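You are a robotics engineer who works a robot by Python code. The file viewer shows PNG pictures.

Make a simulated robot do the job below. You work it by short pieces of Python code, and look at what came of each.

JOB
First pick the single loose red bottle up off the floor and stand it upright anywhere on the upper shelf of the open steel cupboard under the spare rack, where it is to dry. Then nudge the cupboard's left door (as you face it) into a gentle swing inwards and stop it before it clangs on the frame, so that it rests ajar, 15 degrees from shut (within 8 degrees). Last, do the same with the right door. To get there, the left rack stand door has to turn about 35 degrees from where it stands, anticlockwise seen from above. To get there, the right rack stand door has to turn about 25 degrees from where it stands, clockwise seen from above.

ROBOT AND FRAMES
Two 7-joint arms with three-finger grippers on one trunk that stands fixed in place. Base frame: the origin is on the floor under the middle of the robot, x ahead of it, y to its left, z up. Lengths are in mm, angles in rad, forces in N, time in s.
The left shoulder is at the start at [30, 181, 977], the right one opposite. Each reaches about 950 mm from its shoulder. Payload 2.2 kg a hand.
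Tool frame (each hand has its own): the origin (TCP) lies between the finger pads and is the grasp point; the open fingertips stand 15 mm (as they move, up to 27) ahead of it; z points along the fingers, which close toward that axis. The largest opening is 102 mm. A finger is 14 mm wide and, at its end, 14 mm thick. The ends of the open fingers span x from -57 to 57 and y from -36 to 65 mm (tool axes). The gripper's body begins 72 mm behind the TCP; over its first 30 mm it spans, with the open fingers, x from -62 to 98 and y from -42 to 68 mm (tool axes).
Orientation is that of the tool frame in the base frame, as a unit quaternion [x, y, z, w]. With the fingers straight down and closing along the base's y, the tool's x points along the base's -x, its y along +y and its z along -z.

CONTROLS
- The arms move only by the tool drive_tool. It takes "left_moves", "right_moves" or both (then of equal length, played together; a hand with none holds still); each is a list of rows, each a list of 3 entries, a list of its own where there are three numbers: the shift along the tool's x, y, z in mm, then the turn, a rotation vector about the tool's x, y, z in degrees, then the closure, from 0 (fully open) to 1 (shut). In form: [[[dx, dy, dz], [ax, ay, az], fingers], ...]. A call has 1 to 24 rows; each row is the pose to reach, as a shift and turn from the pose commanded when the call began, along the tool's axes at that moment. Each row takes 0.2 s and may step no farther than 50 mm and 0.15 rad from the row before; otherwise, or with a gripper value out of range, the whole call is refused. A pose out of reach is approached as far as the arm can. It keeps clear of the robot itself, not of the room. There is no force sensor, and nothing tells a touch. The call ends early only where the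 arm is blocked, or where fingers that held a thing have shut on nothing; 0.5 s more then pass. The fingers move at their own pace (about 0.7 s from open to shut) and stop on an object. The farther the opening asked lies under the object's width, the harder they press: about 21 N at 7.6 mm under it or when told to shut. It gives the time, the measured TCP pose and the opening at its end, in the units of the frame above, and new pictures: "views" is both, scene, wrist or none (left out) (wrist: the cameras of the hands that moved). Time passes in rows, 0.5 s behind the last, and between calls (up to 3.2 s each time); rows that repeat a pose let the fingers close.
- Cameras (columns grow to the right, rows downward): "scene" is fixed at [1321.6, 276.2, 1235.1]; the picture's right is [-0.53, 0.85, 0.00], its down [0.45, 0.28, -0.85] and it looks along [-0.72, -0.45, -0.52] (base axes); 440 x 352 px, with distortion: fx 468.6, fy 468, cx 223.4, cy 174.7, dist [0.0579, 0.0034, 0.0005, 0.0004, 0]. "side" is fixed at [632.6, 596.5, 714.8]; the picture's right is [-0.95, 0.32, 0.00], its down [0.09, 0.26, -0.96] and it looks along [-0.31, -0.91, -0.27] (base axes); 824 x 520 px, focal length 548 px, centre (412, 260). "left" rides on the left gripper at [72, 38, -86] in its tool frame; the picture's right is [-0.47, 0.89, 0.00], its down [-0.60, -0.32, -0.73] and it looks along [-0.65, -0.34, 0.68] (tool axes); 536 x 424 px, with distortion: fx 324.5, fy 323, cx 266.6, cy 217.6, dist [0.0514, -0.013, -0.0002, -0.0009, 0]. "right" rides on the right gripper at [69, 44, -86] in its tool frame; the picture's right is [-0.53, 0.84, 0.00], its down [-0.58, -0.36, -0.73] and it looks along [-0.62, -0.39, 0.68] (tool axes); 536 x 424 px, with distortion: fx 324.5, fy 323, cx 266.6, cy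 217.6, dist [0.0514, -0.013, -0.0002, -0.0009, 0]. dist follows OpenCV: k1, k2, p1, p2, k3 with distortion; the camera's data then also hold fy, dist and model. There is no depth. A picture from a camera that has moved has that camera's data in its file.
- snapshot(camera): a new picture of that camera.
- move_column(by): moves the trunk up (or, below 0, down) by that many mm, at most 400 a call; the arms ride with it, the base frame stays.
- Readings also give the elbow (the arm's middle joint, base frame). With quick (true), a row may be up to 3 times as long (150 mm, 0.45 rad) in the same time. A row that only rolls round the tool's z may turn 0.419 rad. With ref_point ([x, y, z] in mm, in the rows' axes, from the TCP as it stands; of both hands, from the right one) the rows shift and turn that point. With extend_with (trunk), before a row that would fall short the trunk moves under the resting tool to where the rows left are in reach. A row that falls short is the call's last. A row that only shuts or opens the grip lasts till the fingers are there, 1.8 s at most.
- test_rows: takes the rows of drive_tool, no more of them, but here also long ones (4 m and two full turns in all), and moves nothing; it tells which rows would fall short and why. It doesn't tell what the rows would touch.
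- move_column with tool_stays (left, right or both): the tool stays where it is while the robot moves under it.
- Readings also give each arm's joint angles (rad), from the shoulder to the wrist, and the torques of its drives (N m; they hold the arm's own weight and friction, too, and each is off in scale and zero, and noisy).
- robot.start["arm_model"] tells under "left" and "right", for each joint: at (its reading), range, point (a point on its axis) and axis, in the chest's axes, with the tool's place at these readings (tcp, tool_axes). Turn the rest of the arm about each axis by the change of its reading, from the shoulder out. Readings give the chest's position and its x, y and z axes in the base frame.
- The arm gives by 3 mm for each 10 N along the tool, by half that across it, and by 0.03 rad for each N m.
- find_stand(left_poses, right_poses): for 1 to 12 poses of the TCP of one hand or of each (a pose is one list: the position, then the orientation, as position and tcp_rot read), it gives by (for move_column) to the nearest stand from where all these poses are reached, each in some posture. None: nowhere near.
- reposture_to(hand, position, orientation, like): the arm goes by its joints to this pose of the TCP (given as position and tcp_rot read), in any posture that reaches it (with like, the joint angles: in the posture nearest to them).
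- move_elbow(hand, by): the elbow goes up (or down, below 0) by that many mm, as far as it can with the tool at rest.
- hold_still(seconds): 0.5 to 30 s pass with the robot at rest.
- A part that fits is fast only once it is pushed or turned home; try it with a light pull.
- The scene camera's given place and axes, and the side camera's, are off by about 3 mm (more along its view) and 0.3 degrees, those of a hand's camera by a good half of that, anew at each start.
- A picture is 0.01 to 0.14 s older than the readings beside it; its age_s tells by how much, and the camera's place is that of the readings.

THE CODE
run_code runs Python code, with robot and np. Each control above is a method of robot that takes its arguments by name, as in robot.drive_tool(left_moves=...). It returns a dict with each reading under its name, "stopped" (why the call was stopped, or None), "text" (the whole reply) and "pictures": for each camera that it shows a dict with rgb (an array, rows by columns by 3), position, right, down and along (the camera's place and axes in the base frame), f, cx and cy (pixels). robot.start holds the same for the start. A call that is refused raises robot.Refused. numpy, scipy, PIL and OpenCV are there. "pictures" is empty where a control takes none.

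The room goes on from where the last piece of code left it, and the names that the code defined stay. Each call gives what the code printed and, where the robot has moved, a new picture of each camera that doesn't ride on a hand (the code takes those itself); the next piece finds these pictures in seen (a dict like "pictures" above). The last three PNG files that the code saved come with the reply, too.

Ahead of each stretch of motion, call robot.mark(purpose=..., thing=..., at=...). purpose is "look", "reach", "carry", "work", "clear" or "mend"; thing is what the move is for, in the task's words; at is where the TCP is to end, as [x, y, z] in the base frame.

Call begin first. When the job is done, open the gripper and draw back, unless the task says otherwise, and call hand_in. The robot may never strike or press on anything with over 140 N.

Request:
begin()

```text
The code runs in /workdir/runs/start0.
time_s: 0.0
left_position: [548.6, -109.4, 765.3]
left_tcp_rot: [-0.001, 1.0, 0.001, -0.001]
left_opening: 100.1
left_joint angles: [-0.492, 0.962, 0.117, 1.374, -0.396, 0.899, 0.773]
left_joint torques: [-11.35, -19.97, -19.17, -7.78, -0.2, -0.07, 0.09]
left_elbow: [327.1, 86.9, 1182.3]
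right_position: [362.4, -505.1, 781.5]
right_tcp_rot: [0.0, 1.0, 0.0, 0.0]
right_opening: 99.5
right_joint angles: [0.721, 0.183, 0.267, 1.815, -0.419, 0.682, -0.421]
right_joint torques: [-4.77, -17.91, -13.67, -6.23, 0.05, 0.22, 0.01]
right_elbow: [142.2, -388.7, 1256.5]
trunk travel left (down, up): [-61.0, 479.0]
chest position: [3.3, -2.5, 975.9]
chest axes: [[1.0, -0.0004, -0.0029], [0.0004, 1.0, 0.0021], [0.0029, -0.0021, 1.0]]
at 0 s; pictures: scene, side
```

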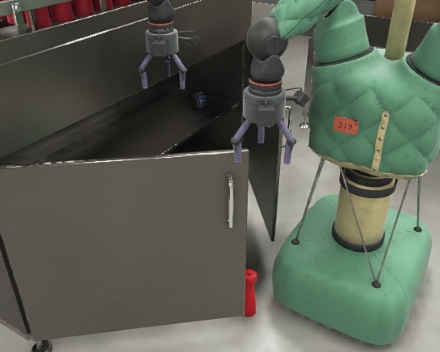

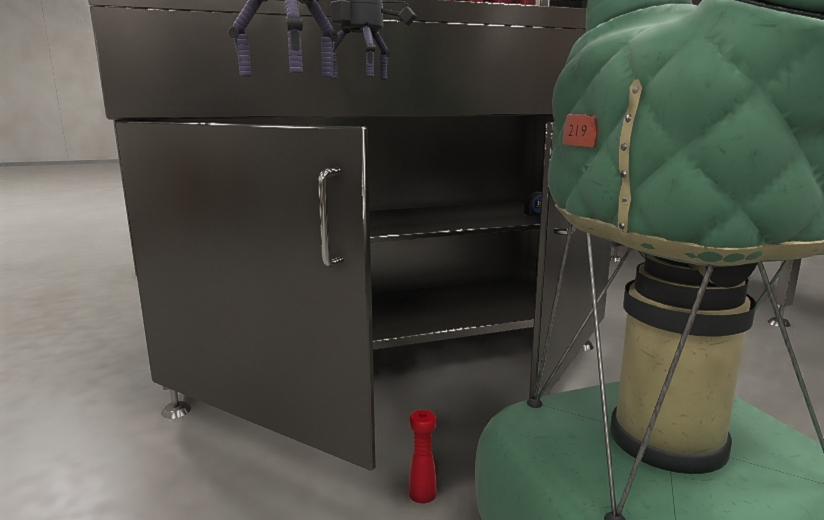

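```python
from PIL import Image
import json
print({k:(v if k not in('pictures','text') else None) for k,v in robot.start.items()})
P={}
for c in ['scene','side','left','right']:
    r=robot.snapshot(camera=c)
    P[c]=r['pictures'][c]
    print(c,{k:v for k,v in P[c].items() if k!='rgb'})
    Image.fromarray(P[c]['rgb']).save(f'p0_{c}.png')
for c in ['scene','left','right']:
    im=Image.fromarray(P[c]['rgb']); im.resize((im.width*2,im.height*2),Image.LANCZOS).save(f'v_{c}.png')
```

```text
{'stopped': None, 'text': None, 'time_s': 0.0, 'left_position': [548.6, -109.4, 765.3], 'left_tcp_rot': [-0.001, 1.0, 0.001, -0.001], 'left_opening': 100.1, 'left_joint angles': [-0.492, 0.962, 0.117, 1.374, -0.396, 0.899, 0.773], 'left_joint torques': [-11.35, -19.97, -19.17, -7.78, -0.2, -0.07, 0.09], 'left_elbow': [327.1, 86.9, 1182.3], 'right_position': [362.4, -505.1, 781.5], 'right_tcp_rot': [0.0, 1.0, 0.0, 0.0], 'right_opening': 99.5, 'right_joint angles': [0.721, 0.183, 0.267, 1.815, -0.419, 0.682, -0.421], 'right_joint torques': [-4.77, -17.91, -13.67, -6.23, 0.05, 0.22, 0.01], 'right_elbow': [142.2, -388.7, 1256.5], 'trunk travel left (down, up)': [-61.0, 479.0], 'chest position': [3.3, -2.5, 975.9], 'chest axes': [[1.0, -0.0004, -0.0029], [0.0004, 1.0, 0.0021], [0.0029, -0.0021, 1.0]], 'pictures': None, 'arm_model': {'left': {'at': [-0.49183, 0.96185, 0.11641, 1.37323, -0.39689, 0.89815, 0.77266], 'range': [[-2.25147, 2.25147], [-1.46608, 2.05949], [-0.45379, 1.65806], [0.03491, 2.56563], [-2.86234, 2.86234], [-2.00713, 2.00713], [-3.00197, 3.00197]], 'point': [[27.6, 125.5, -156.2], [27.1, 183.3, 1.0], [162.1, 152.1, 127.0], [323.1, 90.0, 208.8], [411.2, 24.7, 168.0], [543.4, -104.1, 22.6], [543.8, -104.3, -47.4]], 'axis': [[-0.0028, 0.3448, 0.9387], [0.4731, 0.8274, -0.3026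], [0.4731, 0.8274, -0.3026], [0.4731, 0.8274, -0.3026], [-0.5629, 0.5481, 0.6187], [0.6983, 0.7158, 0.0012], [-0.0049, 0.0031, 1.0]], 'slides': [False, False, False, False, False, False, False], 'tcp': [544.6, -104.8, -205.9], 'tool_axes': [[-1.0, 0.0003, -0.0049], [0.0003, 1.0, -0.0031], [0.0049, -0.0031, -1.0]]}, 'right': {'at': [0.72152, 0.18256, 0.26651, 1.81444, -0.41888, 0.68295, -0.42028], 'range': [[-2.25147, 2.25147], [-1.46608, 2.05949], [-0.45379, 1.65806], [0.03491, 2.56563], [-2.86234, 2.86234], [-2.00713, 2.00713], [-3.00197, 3.00197]], 'point': [[27.6, -122.1, -155.7], [27.1, -179.2, 1.8], [52.2, -263.1, 167.3], [138.6, -386.7, 284.5], [220.9, -440.5, 221.2], [357.2, -501.6, 39.8], [357.5, -501.8, -30.2]], 'axis': [[0.0028, 0.341, -0.9401], [0.6598, 0.7058, 0.2579], [0.6598, 0.7058, 0.2579], [0.6598, 0.7058, 0.2579], [0.58, -0.26, -0.772], [0.4083, 0.9128, -0.0007], [0.005, -0.003, -1.0]], 'slides': [False, False, False, False, False, False, False], 'tcp': [358.3, -502.3, -188.7], 'tool_axes': [[-1.0, 0.0003, -0.005], [0.0004, 1.0, -0.003], [0.005, -0.003, -1.0]]}}}
scene {'position': array([1321.6,  276.2, 1235.1]), 'right': array([-0.5268,  0.85  ,  0.    ]), 'down': array([ 0.4452,  0.2759, -0.8518]), 'along': array([-0.724 , -0.4488, -0.5238]), 'f': 468.6, 'cx': 223.4, 'cy': 174.7, 'fy': 468.0, 'dist': array([0.0579, 0.0034, 0.0005, 0.0004, 0.    ]), 'model': 'radial', 'age_s': 0.101}
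side {'position': array([632.6, 596.5, 714.8]), 'right': array([-0.948 ,  0.3183,  0.    ]), 'down': array([ 0.0863,  0.257 , -0.9626]), 'along': array([-0.3064, -0.9125, -0.2711]), 'f': 548.2, 'cx': 412.0, 'cy': 260.0, 'age_s': 0.057}
left {'position': array([478. , -70.2, 849.5]), 'right': array([0.4663, 0.8846, 0.001 ]), 'down': array([ 0.604 , -0.3192,  0.7303]), 'along': array([ 0.6464, -0.34  , -0.6831]), 'f': 324.5, 'cx': 266.6, 'cy': 217.6, 'fy': 323.0, 'dist': array([ 0.0514, -0.013 , -0.0002, -0.0009,  0.    ]), 'model': 'radial', 'age_s': 0.027}
right {'position': array([ 295.2, -463. ,  867.9]), 'right': array([5.353e-01, 8.447e-01, 5.000e-04]), 'down': array([ 0.5771, -0.3662,  0.7299]), 'along': array([ 0.6168, -0.3904, -0.6835]), 'f': 324.5, 'cx': 266.6, 'cy': 217.6, 'fy': 323.0, 'dist': array([ 0.0514, -0.013 , -0.0002, -0.0009,  0.    ]), 'model': 'radial', 'age_s': 0.028}
at 0 s; pictures: v_scene.png, v_left.png, v_right.png
```

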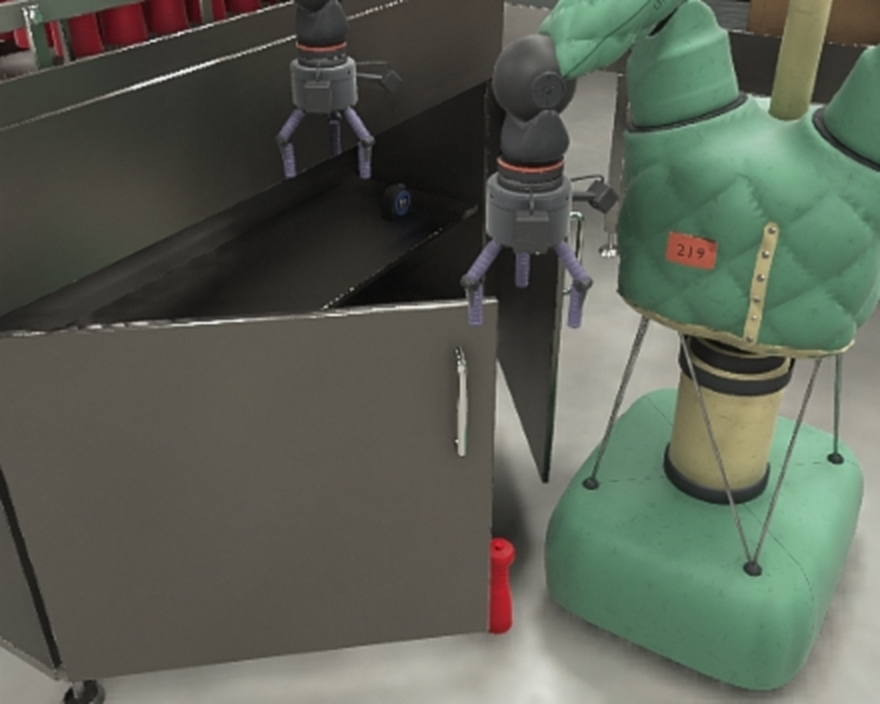

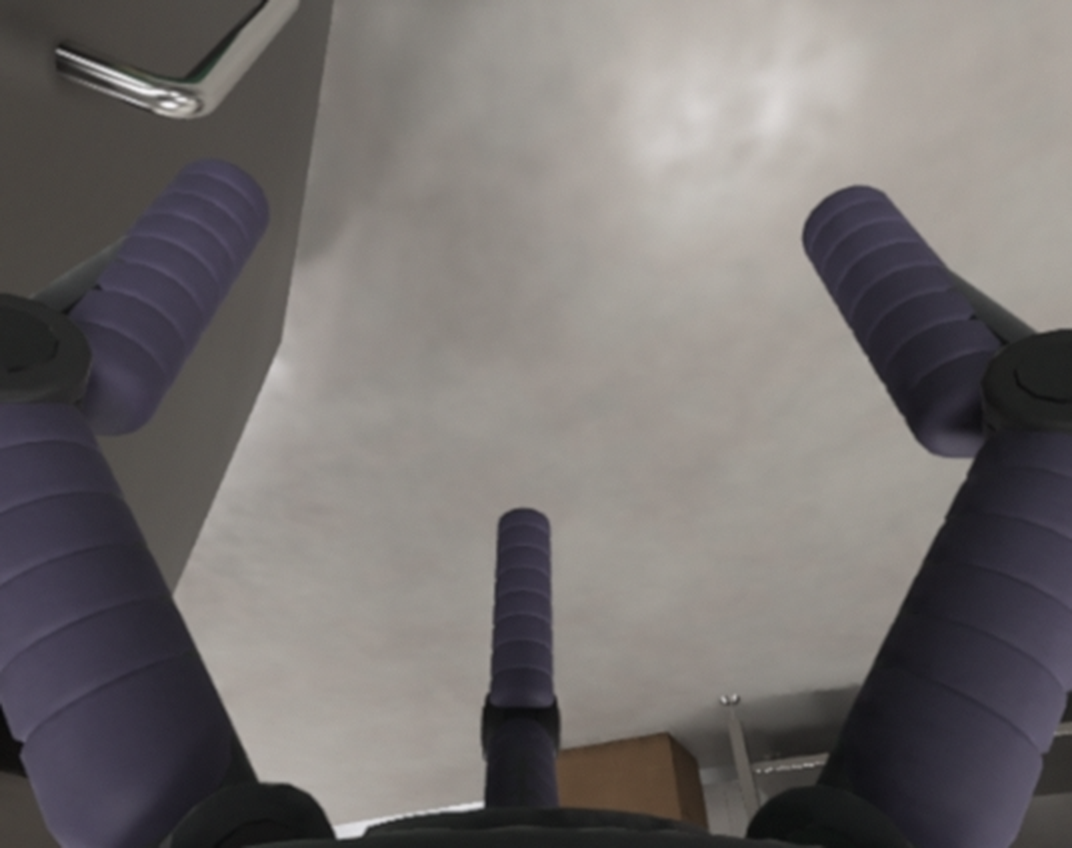

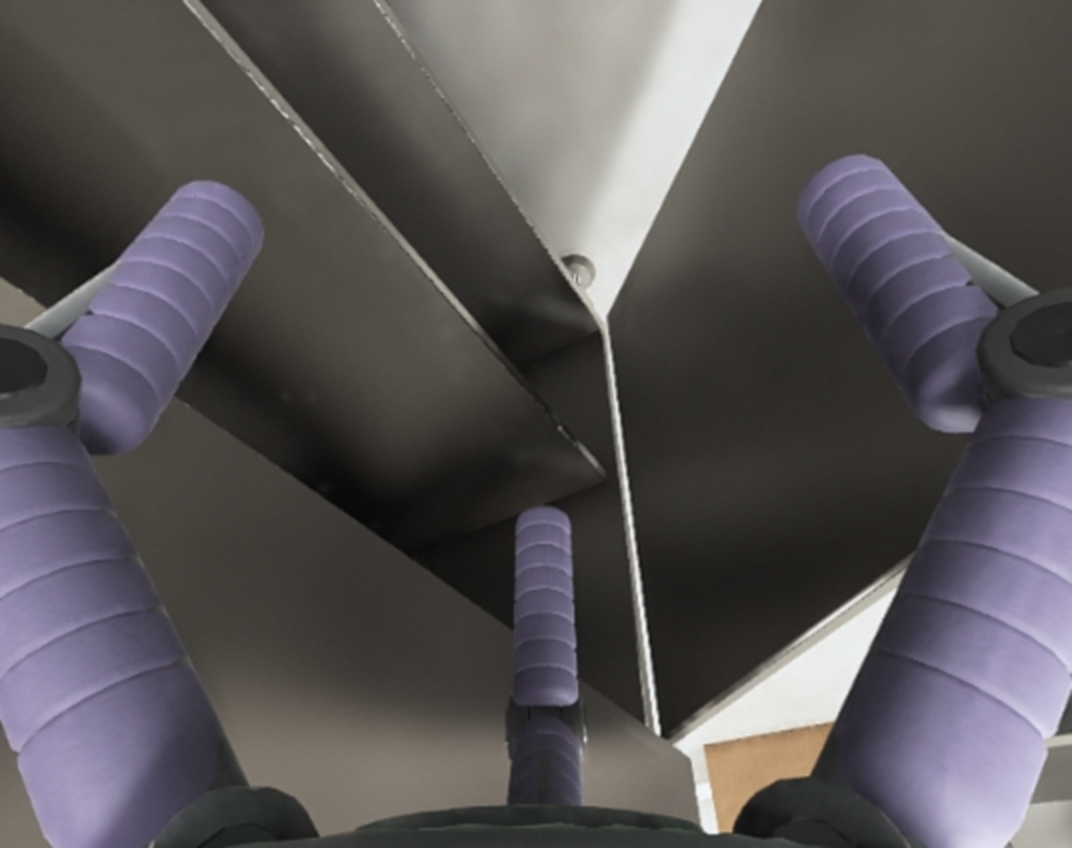

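```python
import cv2
def ray(p,uv):
    K=np.array([[p['f'],0,p['cx']],[0,p.get('fy',p['f']),p['cy']],[0,0,1.]])
    d=np.array(p.get('dist',np.zeros(5)),float)
    n=cv2.undistortPoints(np.array([[uv]],float),K,d)[0,0]
    v=np.array(p['right'])*n[0]+np.array(p['down'])*n[1]+np.array(p['along'])
    return np.array(p['position'],float),v/np.linalg.norm(v)
def proj(p,X):
    X=np.atleast_2d(np.array(X,float))
    R=np.array([p['right'],p['down'],p['along']])
    c=(X-np.array(p['position']))@R.T
    K=np.array([[p['f'],0,p['cx']],[0,p.get('fy',p['f']),p['cy']],[0,0,1.]])
    d=np.array(p.get('dist',np.zeros(5)),float)
    return cv2.projectPoints(c,np.zeros(3),np.zeros(3),K,d)[0][:,0]
def atz(p,uv,z):
    o,v=ray(p,uv); return o+v*(z-o[2])/v[2]
def tri(obs):
    A=np.zeros((3,3));b=np.zeros(3)
    rs=[ray(p,uv) for p,uv in obs]
    for o,v in rs:
        M=np.eye(3)-np.outer(v,v);A+=M;b+=M@o
    X=np.linalg.solve(A,b)
    return X,[round(float(np.linalg.norm(np.cross(X-o,v))),1) for o,v in rs]
from PIL import ImageDraw
def zoom(p,box,s,name,gamma=1.0,pts=None,grid=10):
    a=(255*(p['rgb']/255.)**gamma).astype(np.uint8)
    im=Image.fromarray(a).crop(box); im=im.resize((im.width*s,im.height*s),Image.BICUBIC)
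    d=ImageDraw.Draw(im)
    for x in range((box[0]//grid+1)*grid,box[2],grid):
        X=(x-box[0]+.5)*s; d.line([X,0,X,6],fill='yellow'); d.text((X-8,7),str(x),fill='yellow')
    for y in range((box[1]//grid+1)*grid,box[3],grid):
        Y=(y-box[1]+.5)*s; d.line([0,Y,6,Y],fill='yellow'); d.text((8,Y-5),str(y),fill='yellow')
    if pts is not None:
        for u,v in pts:
            X=(u-box[0]+.5)*s;Y=(v-box[1]+.5)*s; d.ellipse([X-2,Y-2,X+2,Y+2],outline='cyan')
    im.save(name)
zoom(P['side'],(340,100,640,380),4,'a.png',0.6,grid=20)
zoom(P['side'],(350,390,490,520),7,'b.png',0.8)
zoom(P['scene'],(140,20,330,260),5,'c.png',0.55)
```

```text
at 0 s; pictures: a.png, b.png, c.png
```

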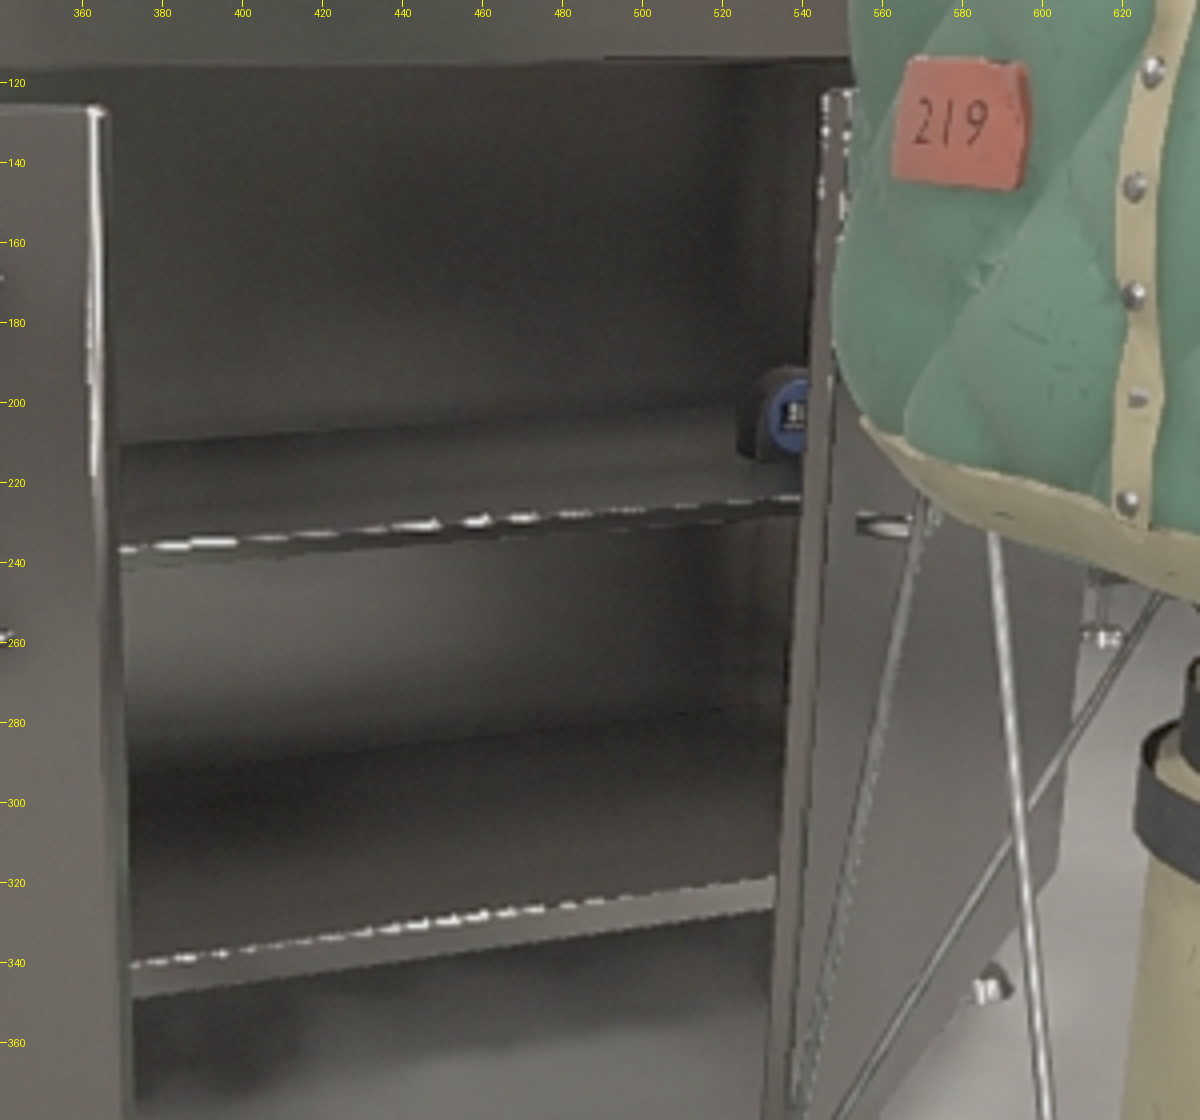

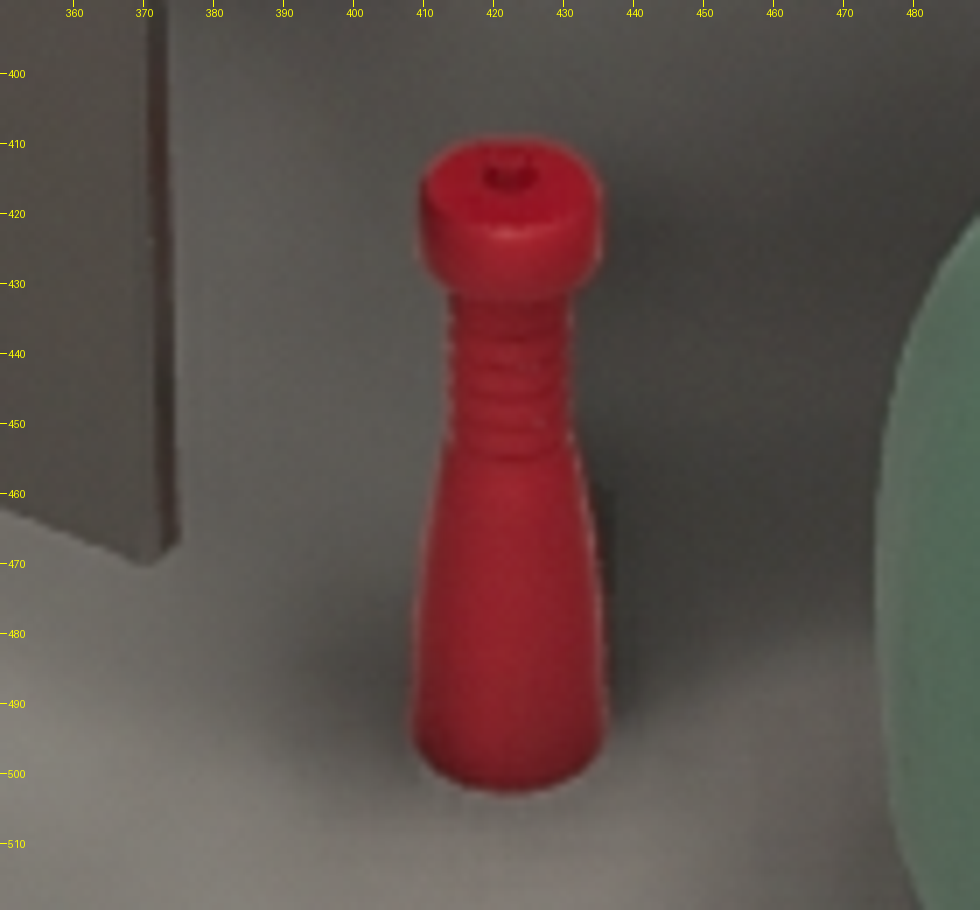

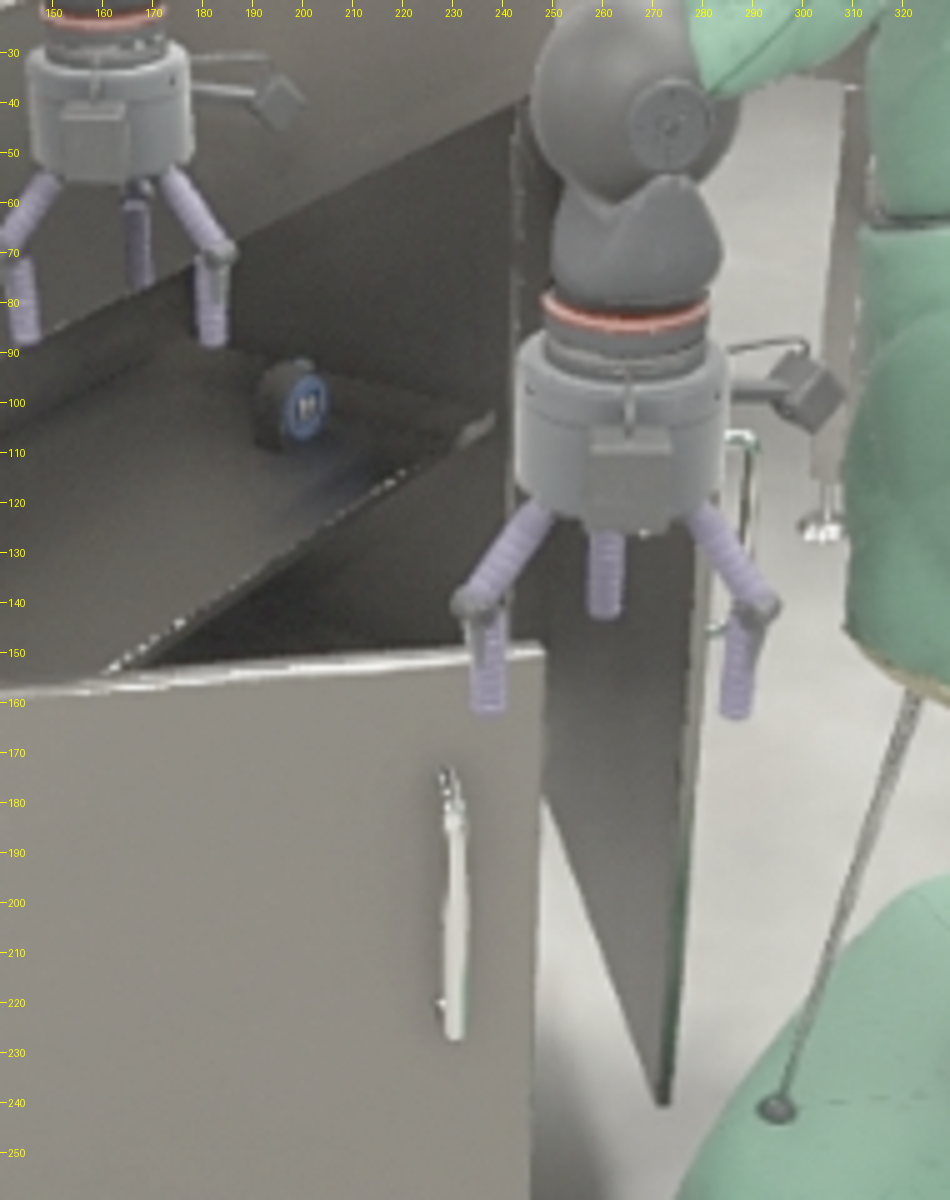

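```python
zoom(P['side'],(80,90,220,430),3,'a.png',0.6,grid=20)
zoom(P['scene'],(220,230,300,330),9,'b.png',0.8)
zoom(P['scene'],(0,130,130,352),5,'c.png',0.55)
```

```text
at 0 s; pictures: a.png, b.png, c.png
```

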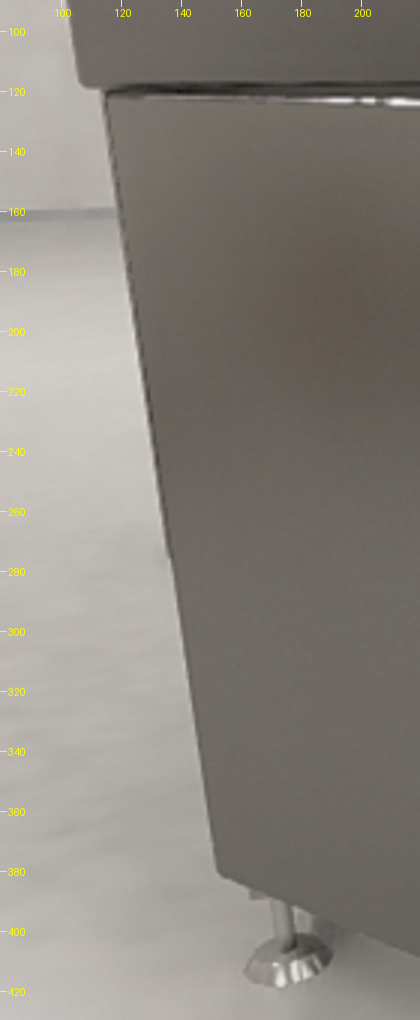

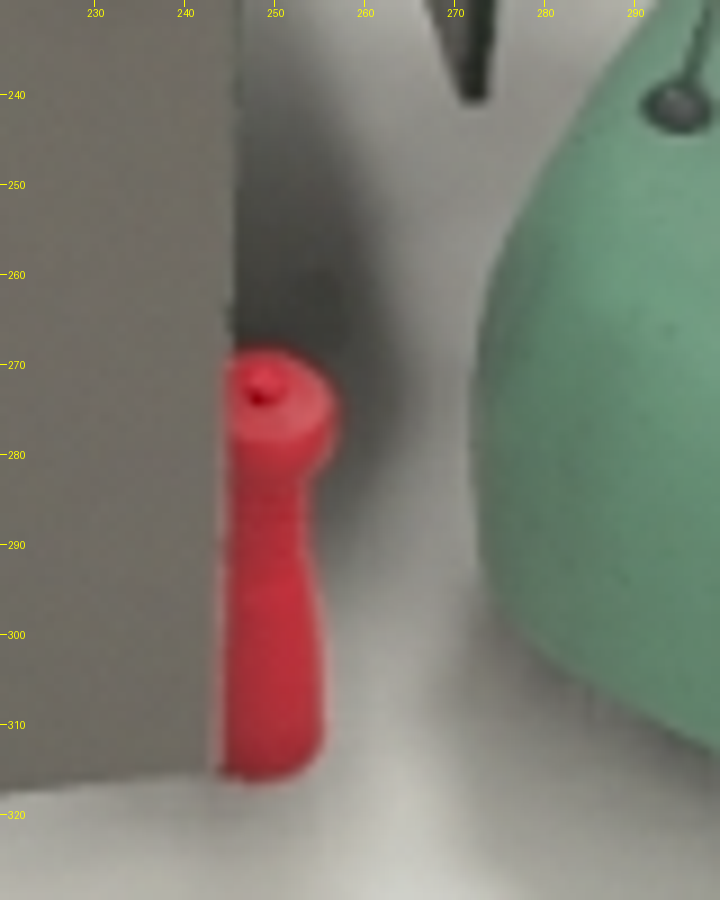

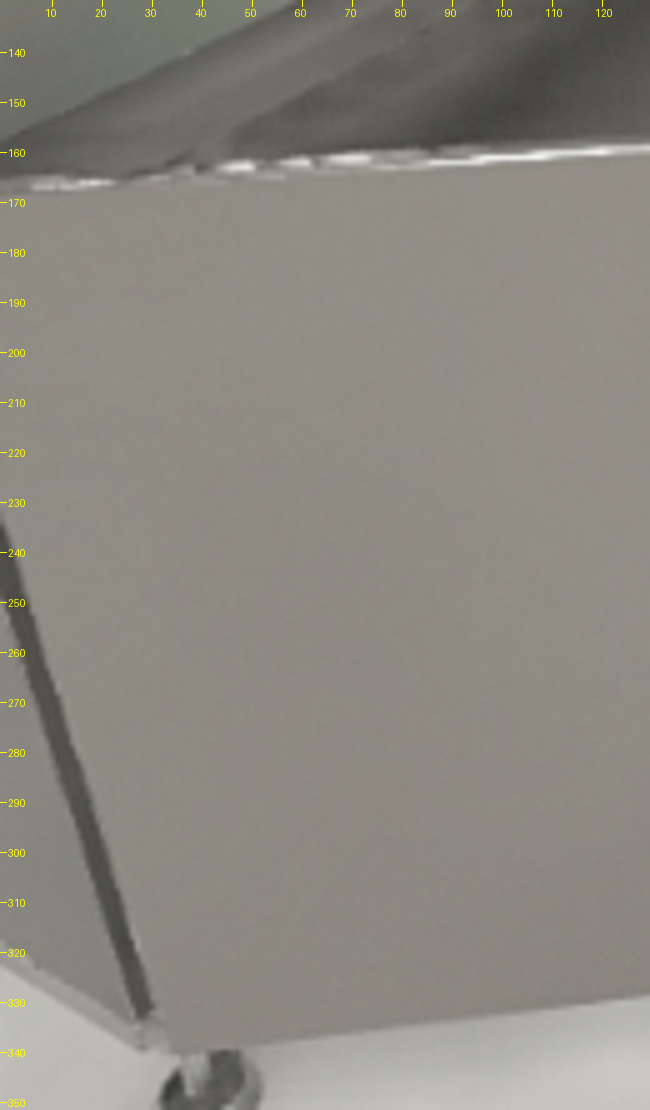

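```python
np.set_printoptions(precision=1,suppress=True)
sc,sd,cl,cr=P['scene'],P['side'],P['left'],P['right']
print('bottle nib',tri([(sc,(248.9,271.6)),(sd,(422.3,412))]))
print('bottle top',tri([(sc,(249,273.5)),(sd,(422.3,415.5))]))
print('bottle base',atz(sd,(422.3,493.5),0),atz(sd,(422.3,503),0),atz(sc,(247.8,310.5),0))
print('L door top free outer',tri([(sc,(248,150.5)),(sd,(363,127))]))
print('L door bot free outer',tri([(sc,(243.5,315.3)),(sd,(371,470.5))]))
print('L door bot hinge outer',tri([(sc,(34,340)),(sd,(153,381))]))
print('R door bot free',tri([(sc,(272,241)),(sd,(533,400))]))
print('L handle top',tri([(sc,(230.5,183)),(sd,(324,173))]),tri([(sc,(230.2,226)),(sd,(327,263))]))
print('tape',tri([(sc,(200.5,100.7)),(sd,(539,203))]))
# right wrist camera: hinge
print('shelf corner R',tri([(sc,(238,102)),(cr,(605/2,478/2))]))
for z in (100,110,120,130,140,150): print(z,atz(cr,(606/2,320/2),z),atz(sc,(272,241),z))
```

```text
bottle nib (array([ 328. , -244.2,  177. ]), [4.2, 4.2])
bottle top (array([ 328.5, -243.3,  170. ]), [3.9, 3.9])
bottle base [ 330.9 -240.     0. ] [ 339.7 -215.4    0. ] [ 322.1 -245.7    0. ]
L door top free outer (array([ 438.7, -201.4,  686.3]), [1.7, 1.7])
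L door bot free outer (array([ 438.4, -199.1,  109.4]), [3.5, 3.5])
L door bot hinge outer (array([ 831.5, -668.4,  110.2]), [4.0, 4.0])
R door bot free (array([  78.3, -281.7,  124.7]), [6.7, 6.7])
L handle top (array([ 496.4, -215.4,  619.8]), [0.9, 0.9]) (array([ 495.9, -216. ,  484. ]), [3.7, 3.7])
tape (array([-239.6, -810.3,  440. ]), [4.0, 4.0])
shelf corner R (array([ 301.2, -396.3,  790.7]), [97.1, 97.1])
100 [ 837.2 -680.8  100. ] [  60.8 -290.9  100. ]
110 [ 830.1 -677.9  110. ] [  71.9 -285.9  110. ]
120 [ 823.1 -675.1  120. ] [  83.  -280.9  120. ]
130 [ 816.  -672.3  130. ] [  94.1 -275.9  130. ]
140 [ 809.  -669.4  140. ] [ 105.2 -270.9  140. ]
150 [ 801.9 -666.6  150. ] [ 116.3 -265.9  150. ]
at 0 s; pictures: none, as the robot has not moved
```

```python
from scipy.optimize import least_squares
def fitline(obs,y0,z0):
    def f(q):
        y,z,a=q; d=np.array([np.cos(a),np.sin(a),0]); p0=np.array([200,y,z]); out=[]
        for p,uv in obs:
            o,v=ray(p,uv); n=np.cross(d,v); out.append((p0-o)@n/np.linalg.norm(n))
        return out
    r=least_squares(f,[y0,z0,0]); return r.x[:2],np.degrees(r.x[2]),np.array(r.fun)
print('shelf',fitline([(sd,(371,236.8)),(sd,(538,223.8)),(sc,(162,153)),(sc,(218,116)),(cr,(96,0)),(cr,(301,236))],-700,400))
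print('bottom',fitline([(sd,(373,340.5)),(sd,(531,319)),(cr,(190,0)),(cr,(282,129))],-700,130))
print('apron low',fitline([(sd,(370,115.7)),(sd,(550,114)),(sd,(110,119)),(sc,(150,85.3)),(sc,(243,39.3)),(sc,(0,158)),(cr,(0,139)),(cr,(255,314))],-700,700))
print('shelf back',fitline([(sd,(371,210)),(sd,(510,201.5)),(sc,(142,104)),(sc,(170,90))],-1100,400))
zoom(sd,(80,0,620,130),2,'a.png',0.6,grid=20)
zoom(sc,(0,0,270,100),4,'b.png',0.6)
zoom(cr,(250,100,536,424),3,'c.png',0.6,grid=20)
```

```text
shelf (array([-703.6,  400.3]), np.float64(0.7247225583279572), array([-1.3, -1.7,  4.6,  1.3, -4.8,  1.3]))
bottom (array([-684.4,  125.2]), np.float64(1.1026265798709498), array([ 1.7, -1.7,  1.1, -1.1]))
apron low (array([-671. ,  692.6]), np.float64(1.0345147610207024), array([-0.1,  1.4, -3.4,  2.4,  1.3,  3.5, -4. , -1.5]))
shelf back (array([-1079.2,   395.3]), np.float64(-0.34038641802587566), array([-0.5,  0.5,  0.5, -0.5]))
at 0 s; pictures: a.png, b.png, c.png
```

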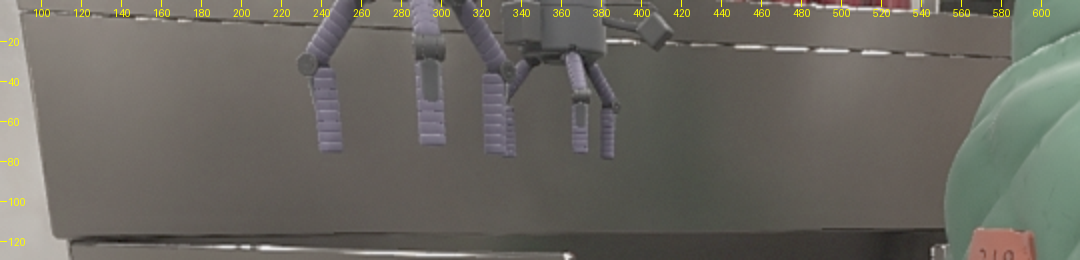

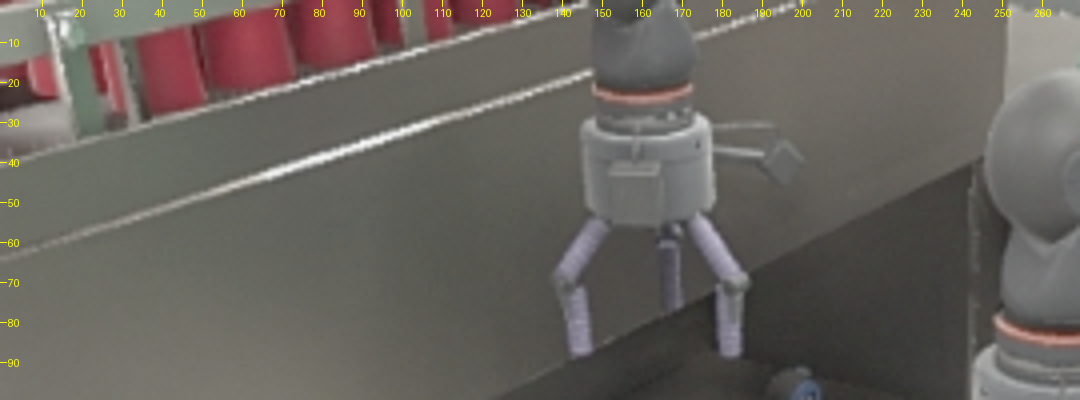

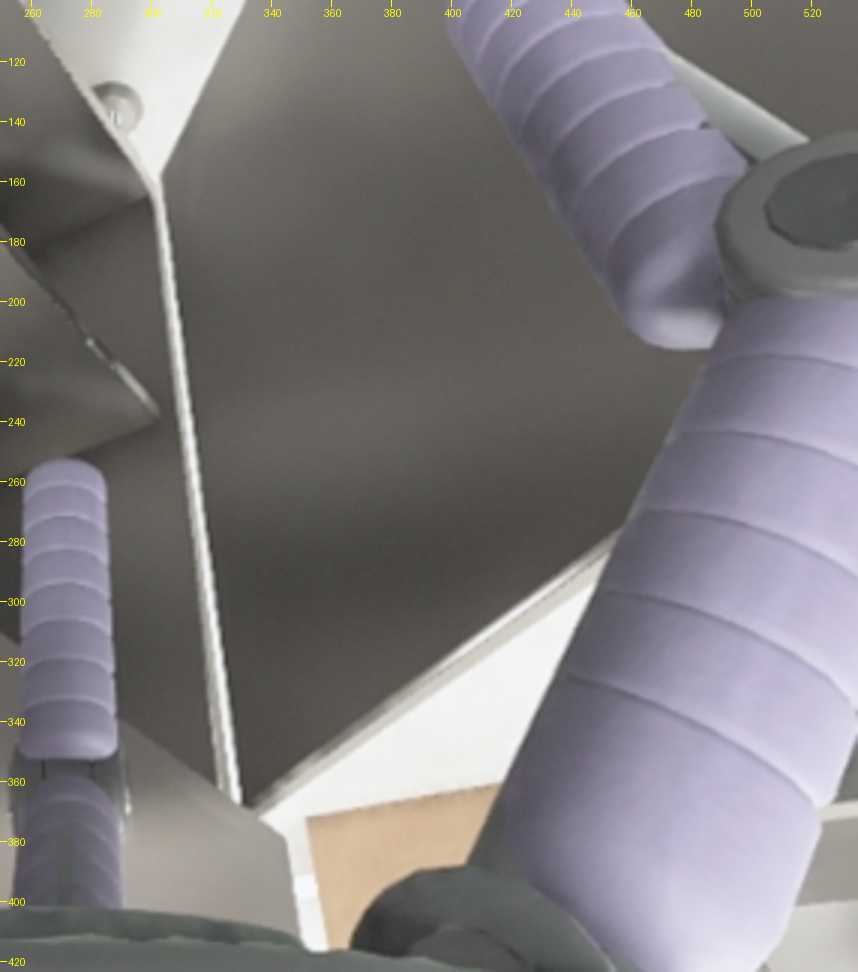

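```python
print('strut FR',tri([(sc,(294.6,241)),(sd,(535,403))]))
print('strut FL',tri([(sc,(376.3,284)),(sd,(613,518))]))
# base outline
for uv in [(271.5,275),(273,295),(285,307),(300,313),(380,344),(405,338),(330,195)]:
    print(uv,[atz(sc,uv,z) for z in (30,150,200)])
for uv in [(475,470),(478,435),(495,413),(520,402)]:
    print(uv,[atz(sd,uv,z) for z in (30,150,200)])
# bottle profile from side
a=sd['rgb'].astype(float); red=(a[...,0]-a[...,1])
B0=np.array([329.,-242.])
for v in range(408,504,3):
    row=red[v,400:445]; m=row.max()
    w=np.clip((row-8)/(np.median(row[row>0.5*m])-8)/0.7,0,1); 
    c=(w*np.arange(400,445)).sum()/w.sum()
    o,d=ray(sd,(c,v)); t=((B0-o[:2])@d[:2])/(d[:2]@d[:2]); X=o+t*d
    print(v,round(c,1),round(X[2]),round(w.sum()*((X-o)@sd['along'])/sd['f'],1))
from scipy.spatial.transform import Rotation as Rot
AM=robot.start['arm_model']
def fk(hand,q,chest=None,axes=None):
    m=AM[hand]; R=np.eye(3); t=np.zeros(3); pts=[]
    for i in range(7):
        p=np.array(m['point'][i]); ax=np.array(m['axis'][i]); ax=ax/np.linalg.norm(ax)
        pts.append(R@p+t)
        Ri=cv2.Rodrigues(ax*(q[i]-m['at'][i]))[0]
        t=R@(p-Ri@p)+t; R=R@Ri
    pts.append(R@np.array(m['tcp'])+t)
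    T=R@np.array(m['tool_axes']).T
    pts=np.array(pts)
    if axes is not None: pts=pts@np.array(axes); T=np.array(axes).T@T
    if chest is not None: pts=pts+np.array(chest)
    return pts,T
print(fk('right',robot.start['right_joint angles'],robot.start['chest position'],robot.start['chest axes']))
print(fk('right',np.zeros(7)))
```

```text
strut FR (array([ 135.9, -174.1,  198.6]), [4.3, 4.3])
strut FL (array([197.7, 119.8, 206.7]), [3.5, 3.5])
(271.5, 275) [array([ 155.6, -241.2,   30. ]), array([ 271.7, -189.7,  150. ]), array([ 320.1, -168.2,  200. ])]
(273, 295) [array([ 240.1, -192.9,   30. ]), array([ 347.8, -146.2,  150. ]), array([ 392.7, -126.7,  200. ])]
(285, 307) [array([ 267.1, -134.8,   30. ]), array([372.1, -93.8, 150. ]), array([415.9, -76.8, 200. ])]
(300, 313) [array([264.2, -81.9,  30. ]), array([369.5, -46.2, 150. ]), array([413.4, -31.4, 200. ])]
(380, 344) [array([245.6, 173.5,  30. ]), array([352.8, 183.7, 150. ]), array([397.4, 188. , 200. ])]
(405, 338) [array([181.7, 231.9,  30. ]), array([295.2, 236.3, 150. ]), array([342.5, 238.2, 200. ])]
(330, 195) [array([-450.1, -248.7,   30. ]), array([-273.7, -196.4,  150. ]), array([-200.2, -174.6,  200. ])]
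(475, 470) [array([ 223.5, -235.6,   30. ]), array([295.2, -89.8, 150. ]), array([325., -29., 200.])]
(478, 435) [array([ 167.3, -341.4,   30. ]), array([ 248.8, -177. ,  150. ]), array([ 282.8, -108.6,  200. ])]
(495, 413) [array([  92.3, -409.1,   30. ]), array([ 187. , -232.9,  150. ]), array([ 226.4, -159.4,  200. ])]
(520, 402) [array([  13.1, -434.1,   30. ]), array([ 121.7, -253.5,  150. ]), array([ 166.9, -178.2,  200. ])]
408 422.3 183 17.5
411 422.2 176 34.2
414 422.4 170 44.4
417 422.6 164 47.7
420 422.8 158 47.2
423 422.8 151 47.0
426 422.7 145 46.4
429 422.7 139 41.5
432 422.5 133 33.4
435 422.5 126 32.9
438 422.4 120 33.3
441 422.3 113 33.1
444 422.2 107 32.8
447 422.3 101 32.7
450 422.4 94 33.5
453 422.4 88 35.0
456 422.4 81 38.2
459 422.4 75 40.0
462 422.3 68 42.6
465 422.3 61 44.9
468 422.3 55 46.9
471 422.3 48 47.9
474 422.4 42 49.3
477 422.2 35 50.9
480 422.2 28 51.5
483 422.3 22 51.7
486 422.3 15 52.0
489 422.2 8 52.6
492 422.1 1 53.7
495 422.2 -5 52.3
498 422.5 -12 45.7
501 422.4 -19 33.5
(array([[  30.4, -124.3,  819.9],
       [  30.3, -181.7,  977.2],
       [  56. , -266. , 1142.5],
       [ 142.8, -389.9, 1259. ],
       [ 224.9, -443.5, 1195.3],
       [ 360.5, -503.9, 1013.2],
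       [ 360.6, -504. ,  943.2],
       [ 360.9, -504. ,  784.7]]), array([[-1., -0.,  0.],
       [-0.,  1., -0.],
       [-0., -0., -1.]]))
(array([[  27.6, -122.1, -155.7],
       [  27.1, -179.2,    1.8],
       [  26.6, -243. ,  177.8],
       [  64.2, -306.8,  353.9],
       [  25.9, -344.5,  457.7],
       [  25.2, -424.6,  678.7],
       [  25.1, -448.5,  744.5],
       [  24.7, -502.6,  893.5]]), array([[ 1. , -0. , -0. ],
       [-0. ,  0.9, -0.3],
       [ 0. ,  0.3,  0.9]]))
at 0 s; pictures: none, as the robot has not moved
```

```python
CH0=np.array(robot.start['chest position']);CA=np.array(robot.start['chest axes'])
def sdbox(X,c,ang,half,rad=0):
    d=X-c; ca,sa=np.cos(ang),np.sin(ang)
    l=np.stack([d[:,0]*ca+d[:,1]*sa,-d[:,0]*sa+d[:,1]*ca,d[:,2]],1)
    q=np.abs(l)-(np.array(half)-rad)
    return np.linalg.norm(np.maximum(q,0),axis=1)+np.minimum(q.max(1),0)-rad
HL=np.array([825.,-674.]);HR=np.array([-398.,-680.]);DW=613
def door(H,ang): return (np.array([H[0]+DW/2*np.cos(ang),H[1]+DW/2*np.sin(ang),398]),ang,(DW/2,10,289))
def handle(H,ang,s):
    u=np.array([np.cos(ang),np.sin(ang)]);n=s*np.array([-u[1],u[0]]);c=H+u*(DW-48)+n*30
    return (np.array([c[0],c[1],552]),ang,(8,22,76))
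def obst(aL=50,aR=40):
    return {'Ldoor':door(HL,np.radians(180-aL)),'Rdoor':door(HR,np.radians(aR)),
     'Lh':handle(HL,np.radians(180-aL),-1),'Rh':handle(HR,np.radians(aR),1),
     'apron':(np.array([215,-900,825]),0,(635,235,133)),'shelf':(np.array([215,-900,392]),0,(615,198,9)),
     'bottom':(np.array([215,-900,115]),0,(615,217,10)),
     'base':(np.array([0,0,60]),0,(268,240,142),60),'floor':(np.array([0,0,-500]),0,(3000,3000,500))}
OB=obst()
def spheres(hand,q,dz,fing=58):
    p,T=fk(hand,q,CH0+[0,0,dz],CA)
    X=[];r=[];nm=[]
    def seg(a,b,r0,r1,n,name):
        for t in np.linspace(0,1,n): X.append(a+(b-a)*t);r.append(r0+(r1-r0)*t);nm.append(name)
    seg(p[1],p[2],70,58,5,'u1');seg(p[2],p[3],58,52,6,'u2');seg(p[3],p[4],52,48,4,'f1');seg(p[4],p[5],48,36,8,'f2')
    seg(p[5],p[7]-T[:,2]*95,40,44,6,'hand')
    cam=np.array([69,44,-86.]) if hand=='right' else np.array([72,38,-86.])
    X.append(p[7]+T@(cam*[1.1,1.1,1.12]));r.append(22);nm.append('cam')
    for a in (90,-30,210):
        e=T@np.array([np.cos(np.radians(a)),np.sin(np.radians(a)),0])
        seg(p[7]+e*fing-T[:,2]*32,p[7]+e*fing+T[:,2]*(10 if fing>45 else 19),12,8,3,'fing')
    return np.array(X),np.array(r),nm,p,T
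def clear(hand,q,dz,OB=OB,fing=58):
    X,r,nm,p,T=spheres(hand,q,dz,fing); out={}
    for k,o in OB.items():
        d=sdbox(X,*o)-r; i=d.argmin(); out[k]=(round(d[i]),nm[i])
    return out
def toolR(az,th,roll):
    # az: heading of the fingers, th: dip below horizontal, roll: angle in tool xy of "up"
    az,th,roll=np.radians([az,th,roll])
    z=np.array([np.cos(az)*np.cos(th),np.sin(az)*np.cos(th),-np.sin(th)])
    u=np.array([np.cos(az)*np.sin(th),np.sin(az)*np.sin(th),np.cos(th)]); w=np.cross(z,u)
    x=u*np.cos(roll)-w*np.sin(roll); return np.array([x,np.cross(z,x),z]).T
def ik(hand,pos,R,dz,q0,OB=OB,marg=40,wc=0.15,wq=0.5):
    lo,hi=np.array(AM[hand]['range']).T; q0=np.clip(q0,lo+.03,hi-.03)
    def f(q):
        X,r,nm,p,T=spheres(hand,q,dz)
        c=[max(0,marg-(sdbox(X,*o)-r).min())*wc for k,o in OB.items()] if wc else []
        return np.r_[p[7]-pos,300*cv2.Rodrigues(R.T@T)[0][:,0],c,wq*(q-q0)]
    s=least_squares(f,q0,bounds=(lo+.02,hi-.02),max_nfev=40)
    return s.x,np.linalg.norm(s.fun[:3]),np.linalg.norm(s.fun[3:6])/300
import time
t0=time.time()
np.set_printoptions(precision=2,suppress=True)
for th in (35,45,55):
  for az in (-30,0,30,60,90,120):
    q,e,er=ik('right',np.array([329,-242,115.]),toolR(az,th,120),-61,np.array([0.6,1.9,0.5,0.6,0,-0.8,0]))
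    print(th,az,q,round(e,1),round(er,3),{k:v for k,v in clear('right',q,-61).items() if v[0]<60})
print(time.time()-t0)
```

```text
35 -30 [ 0.96  2.04  0.76  0.31 -0.27 -1.1   0.72] 16.1 0.034 {'Ldoor': (47, 'fing'), 'Rdoor': (13, 'u2'), 'base': (-30, 'hand')}
35 0 [ 1.19  2.04  0.54  0.46 -1.01 -0.94  0.73] 4.4 0.009 {'Ldoor': (47, 'fing'), 'Rdoor': (-25, 'u2'), 'Rh': (24, 'u2'), 'base': (-23, 'cam')}
35 30 [ 1.22  2.04  0.37  0.45 -1.74 -0.83  1.02] 5.1 0.009 {'Rdoor': (-19, 'u2'), 'Rh': (29, 'u2'), 'base': (-37, 'cam')}
35 60 [ 1.13  2.04  0.3   0.32 -2.36 -0.91  1.31] 19.4 0.041 {'Ldoor': (59, 'fing'), 'Rdoor': (-3, 'u2'), 'Rh': (52, 'u2'), 'base': (11, 'cam')}
35 90 [ 0.99  2.04  0.22  0.31 -2.78 -1.03  1.38] 40.4 0.093 {'Ldoor': (44, 'fing'), 'Rdoor': (22, 'u2'), 'base': (22, 'fing')}
35 120 [ 0.84  2.04  0.18  0.31  0.01  1.14 -1.81] 59.9 0.144 {'Ldoor': (48, 'fing'), 'Rdoor': (50, 'u2'), 'base': (11, 'fing')}
45 -30 [ 0.9   2.03  0.52  0.66 -0.13 -1.06  0.67] 1.6 0.002 {'Ldoor': (42, 'fing'), 'Rdoor': (29, 'u2'), 'base': (-24, 'hand')}
45 0 [ 1.11  1.95  0.44  0.76 -0.77 -0.85  0.56] 1.6 0.003 {'Ldoor': (43, 'fing'), 'Rdoor': (9, 'u2'), 'Rh': (59, 'u2'), 'base': (-11, 'hand')}
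45 30 [ 1.14  1.91  0.39  0.67 -1.51 -0.64  0.82] 2.1 0.003 {'Rdoor': (16, 'u2'), 'base': (-29, 'cam')}
45 60 [ 1.08  2.04  0.17  0.55 -2.34 -0.7   1.29] 1.3 0.002 {'Ldoor': (58, 'fing'), 'Rdoor': (12, 'u2'), 'base': (5, 'cam')}
45 90 [ 0.96  2.04  0.23  0.31 -2.84 -0.91  1.43] 18.7 0.04 {'Ldoor': (39, 'fing'), 'Rdoor': (27, 'u2'), 'base': (21, 'fing')}
45 120 [ 0.82  2.04  0.2   0.31 -0.04  1.02 -1.77] 37.0 0.085 {'Ldoor': (40, 'fing'), 'Rdoor': (53, 'u2'), 'base': (4, 'fing')}
55 -30 [ 0.84  1.88  0.62  0.7   0.   -0.89  0.63] 1.1 0.001 {'Ldoor': (41, 'fing'), 'Rdoor': (52, 'u2'), 'base': (-7, 'hand')}
55 0 [ 1.01  1.87  0.43  0.88 -0.53 -0.73  0.45] 0.9 0.0 {'Ldoor': (39, 'fing'), 'Rdoor': (38, 'u2'), 'base': (-1, 'fing')}
55 30 [ 1.06  1.89  0.25  0.94 -1.14 -0.49  0.53] 1.3 0.002 {'Rdoor': (40, 'u2'), 'base': (-17, 'cam')}
55 60 [ 1.01  1.97  0.06  0.88 -2.15 -0.42  1.13] 0.8 0.001 {'Ldoor': (59, 'fing'), 'Rdoor': (41, 'u2'), 'base': (3, 'cam')}
55 90 [ 0.92  2.04  0.02  0.67 -2.84 -0.62  1.44] 3.7 0.022 {'Ldoor': (36, 'fing'), 'Rdoor': (43, 'u2'), 'base': (24, 'fing')}
55 120 [ 0.8   2.04  0.22  0.31 -0.1   0.88 -1.72] 14.8 0.032 {'Ldoor': (32, 'fing'), 'Rdoor': (56, 'u2'), 'base': (6, 'fing')}
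1.6265144348144531
at 0 s; pictures: none, as the robot has not moved
```

```python
def grasp_pose(B,az,th,roll,h0,z0,side=0):
    R=toolR(az,th,roll); return np.array([B[0],B[1],B[2]+h0])-R[:,2]*z0,R
B=np.array([329,-242,0.])
t0=time.time()
pos,R=grasp_pose(B,0,45,300,118,-10)
r=robot.find_stand(right_poses=[list(pos)+list(Rot.from_matrix(R).as_quat())]); print(r)
print(time.time()-t0)
zoom(sd,(220,0,400,90),6,'a.png',0.6)
zoom(sc,(220,0,440,180),5,'b.png',0.8)
```

```text
{'stopped': None, 'text': 'by: None', 'by': None, 'pictures': {}}
0.14555120468139648
at 0 s; pictures: scene, side, a.png, b.png
```

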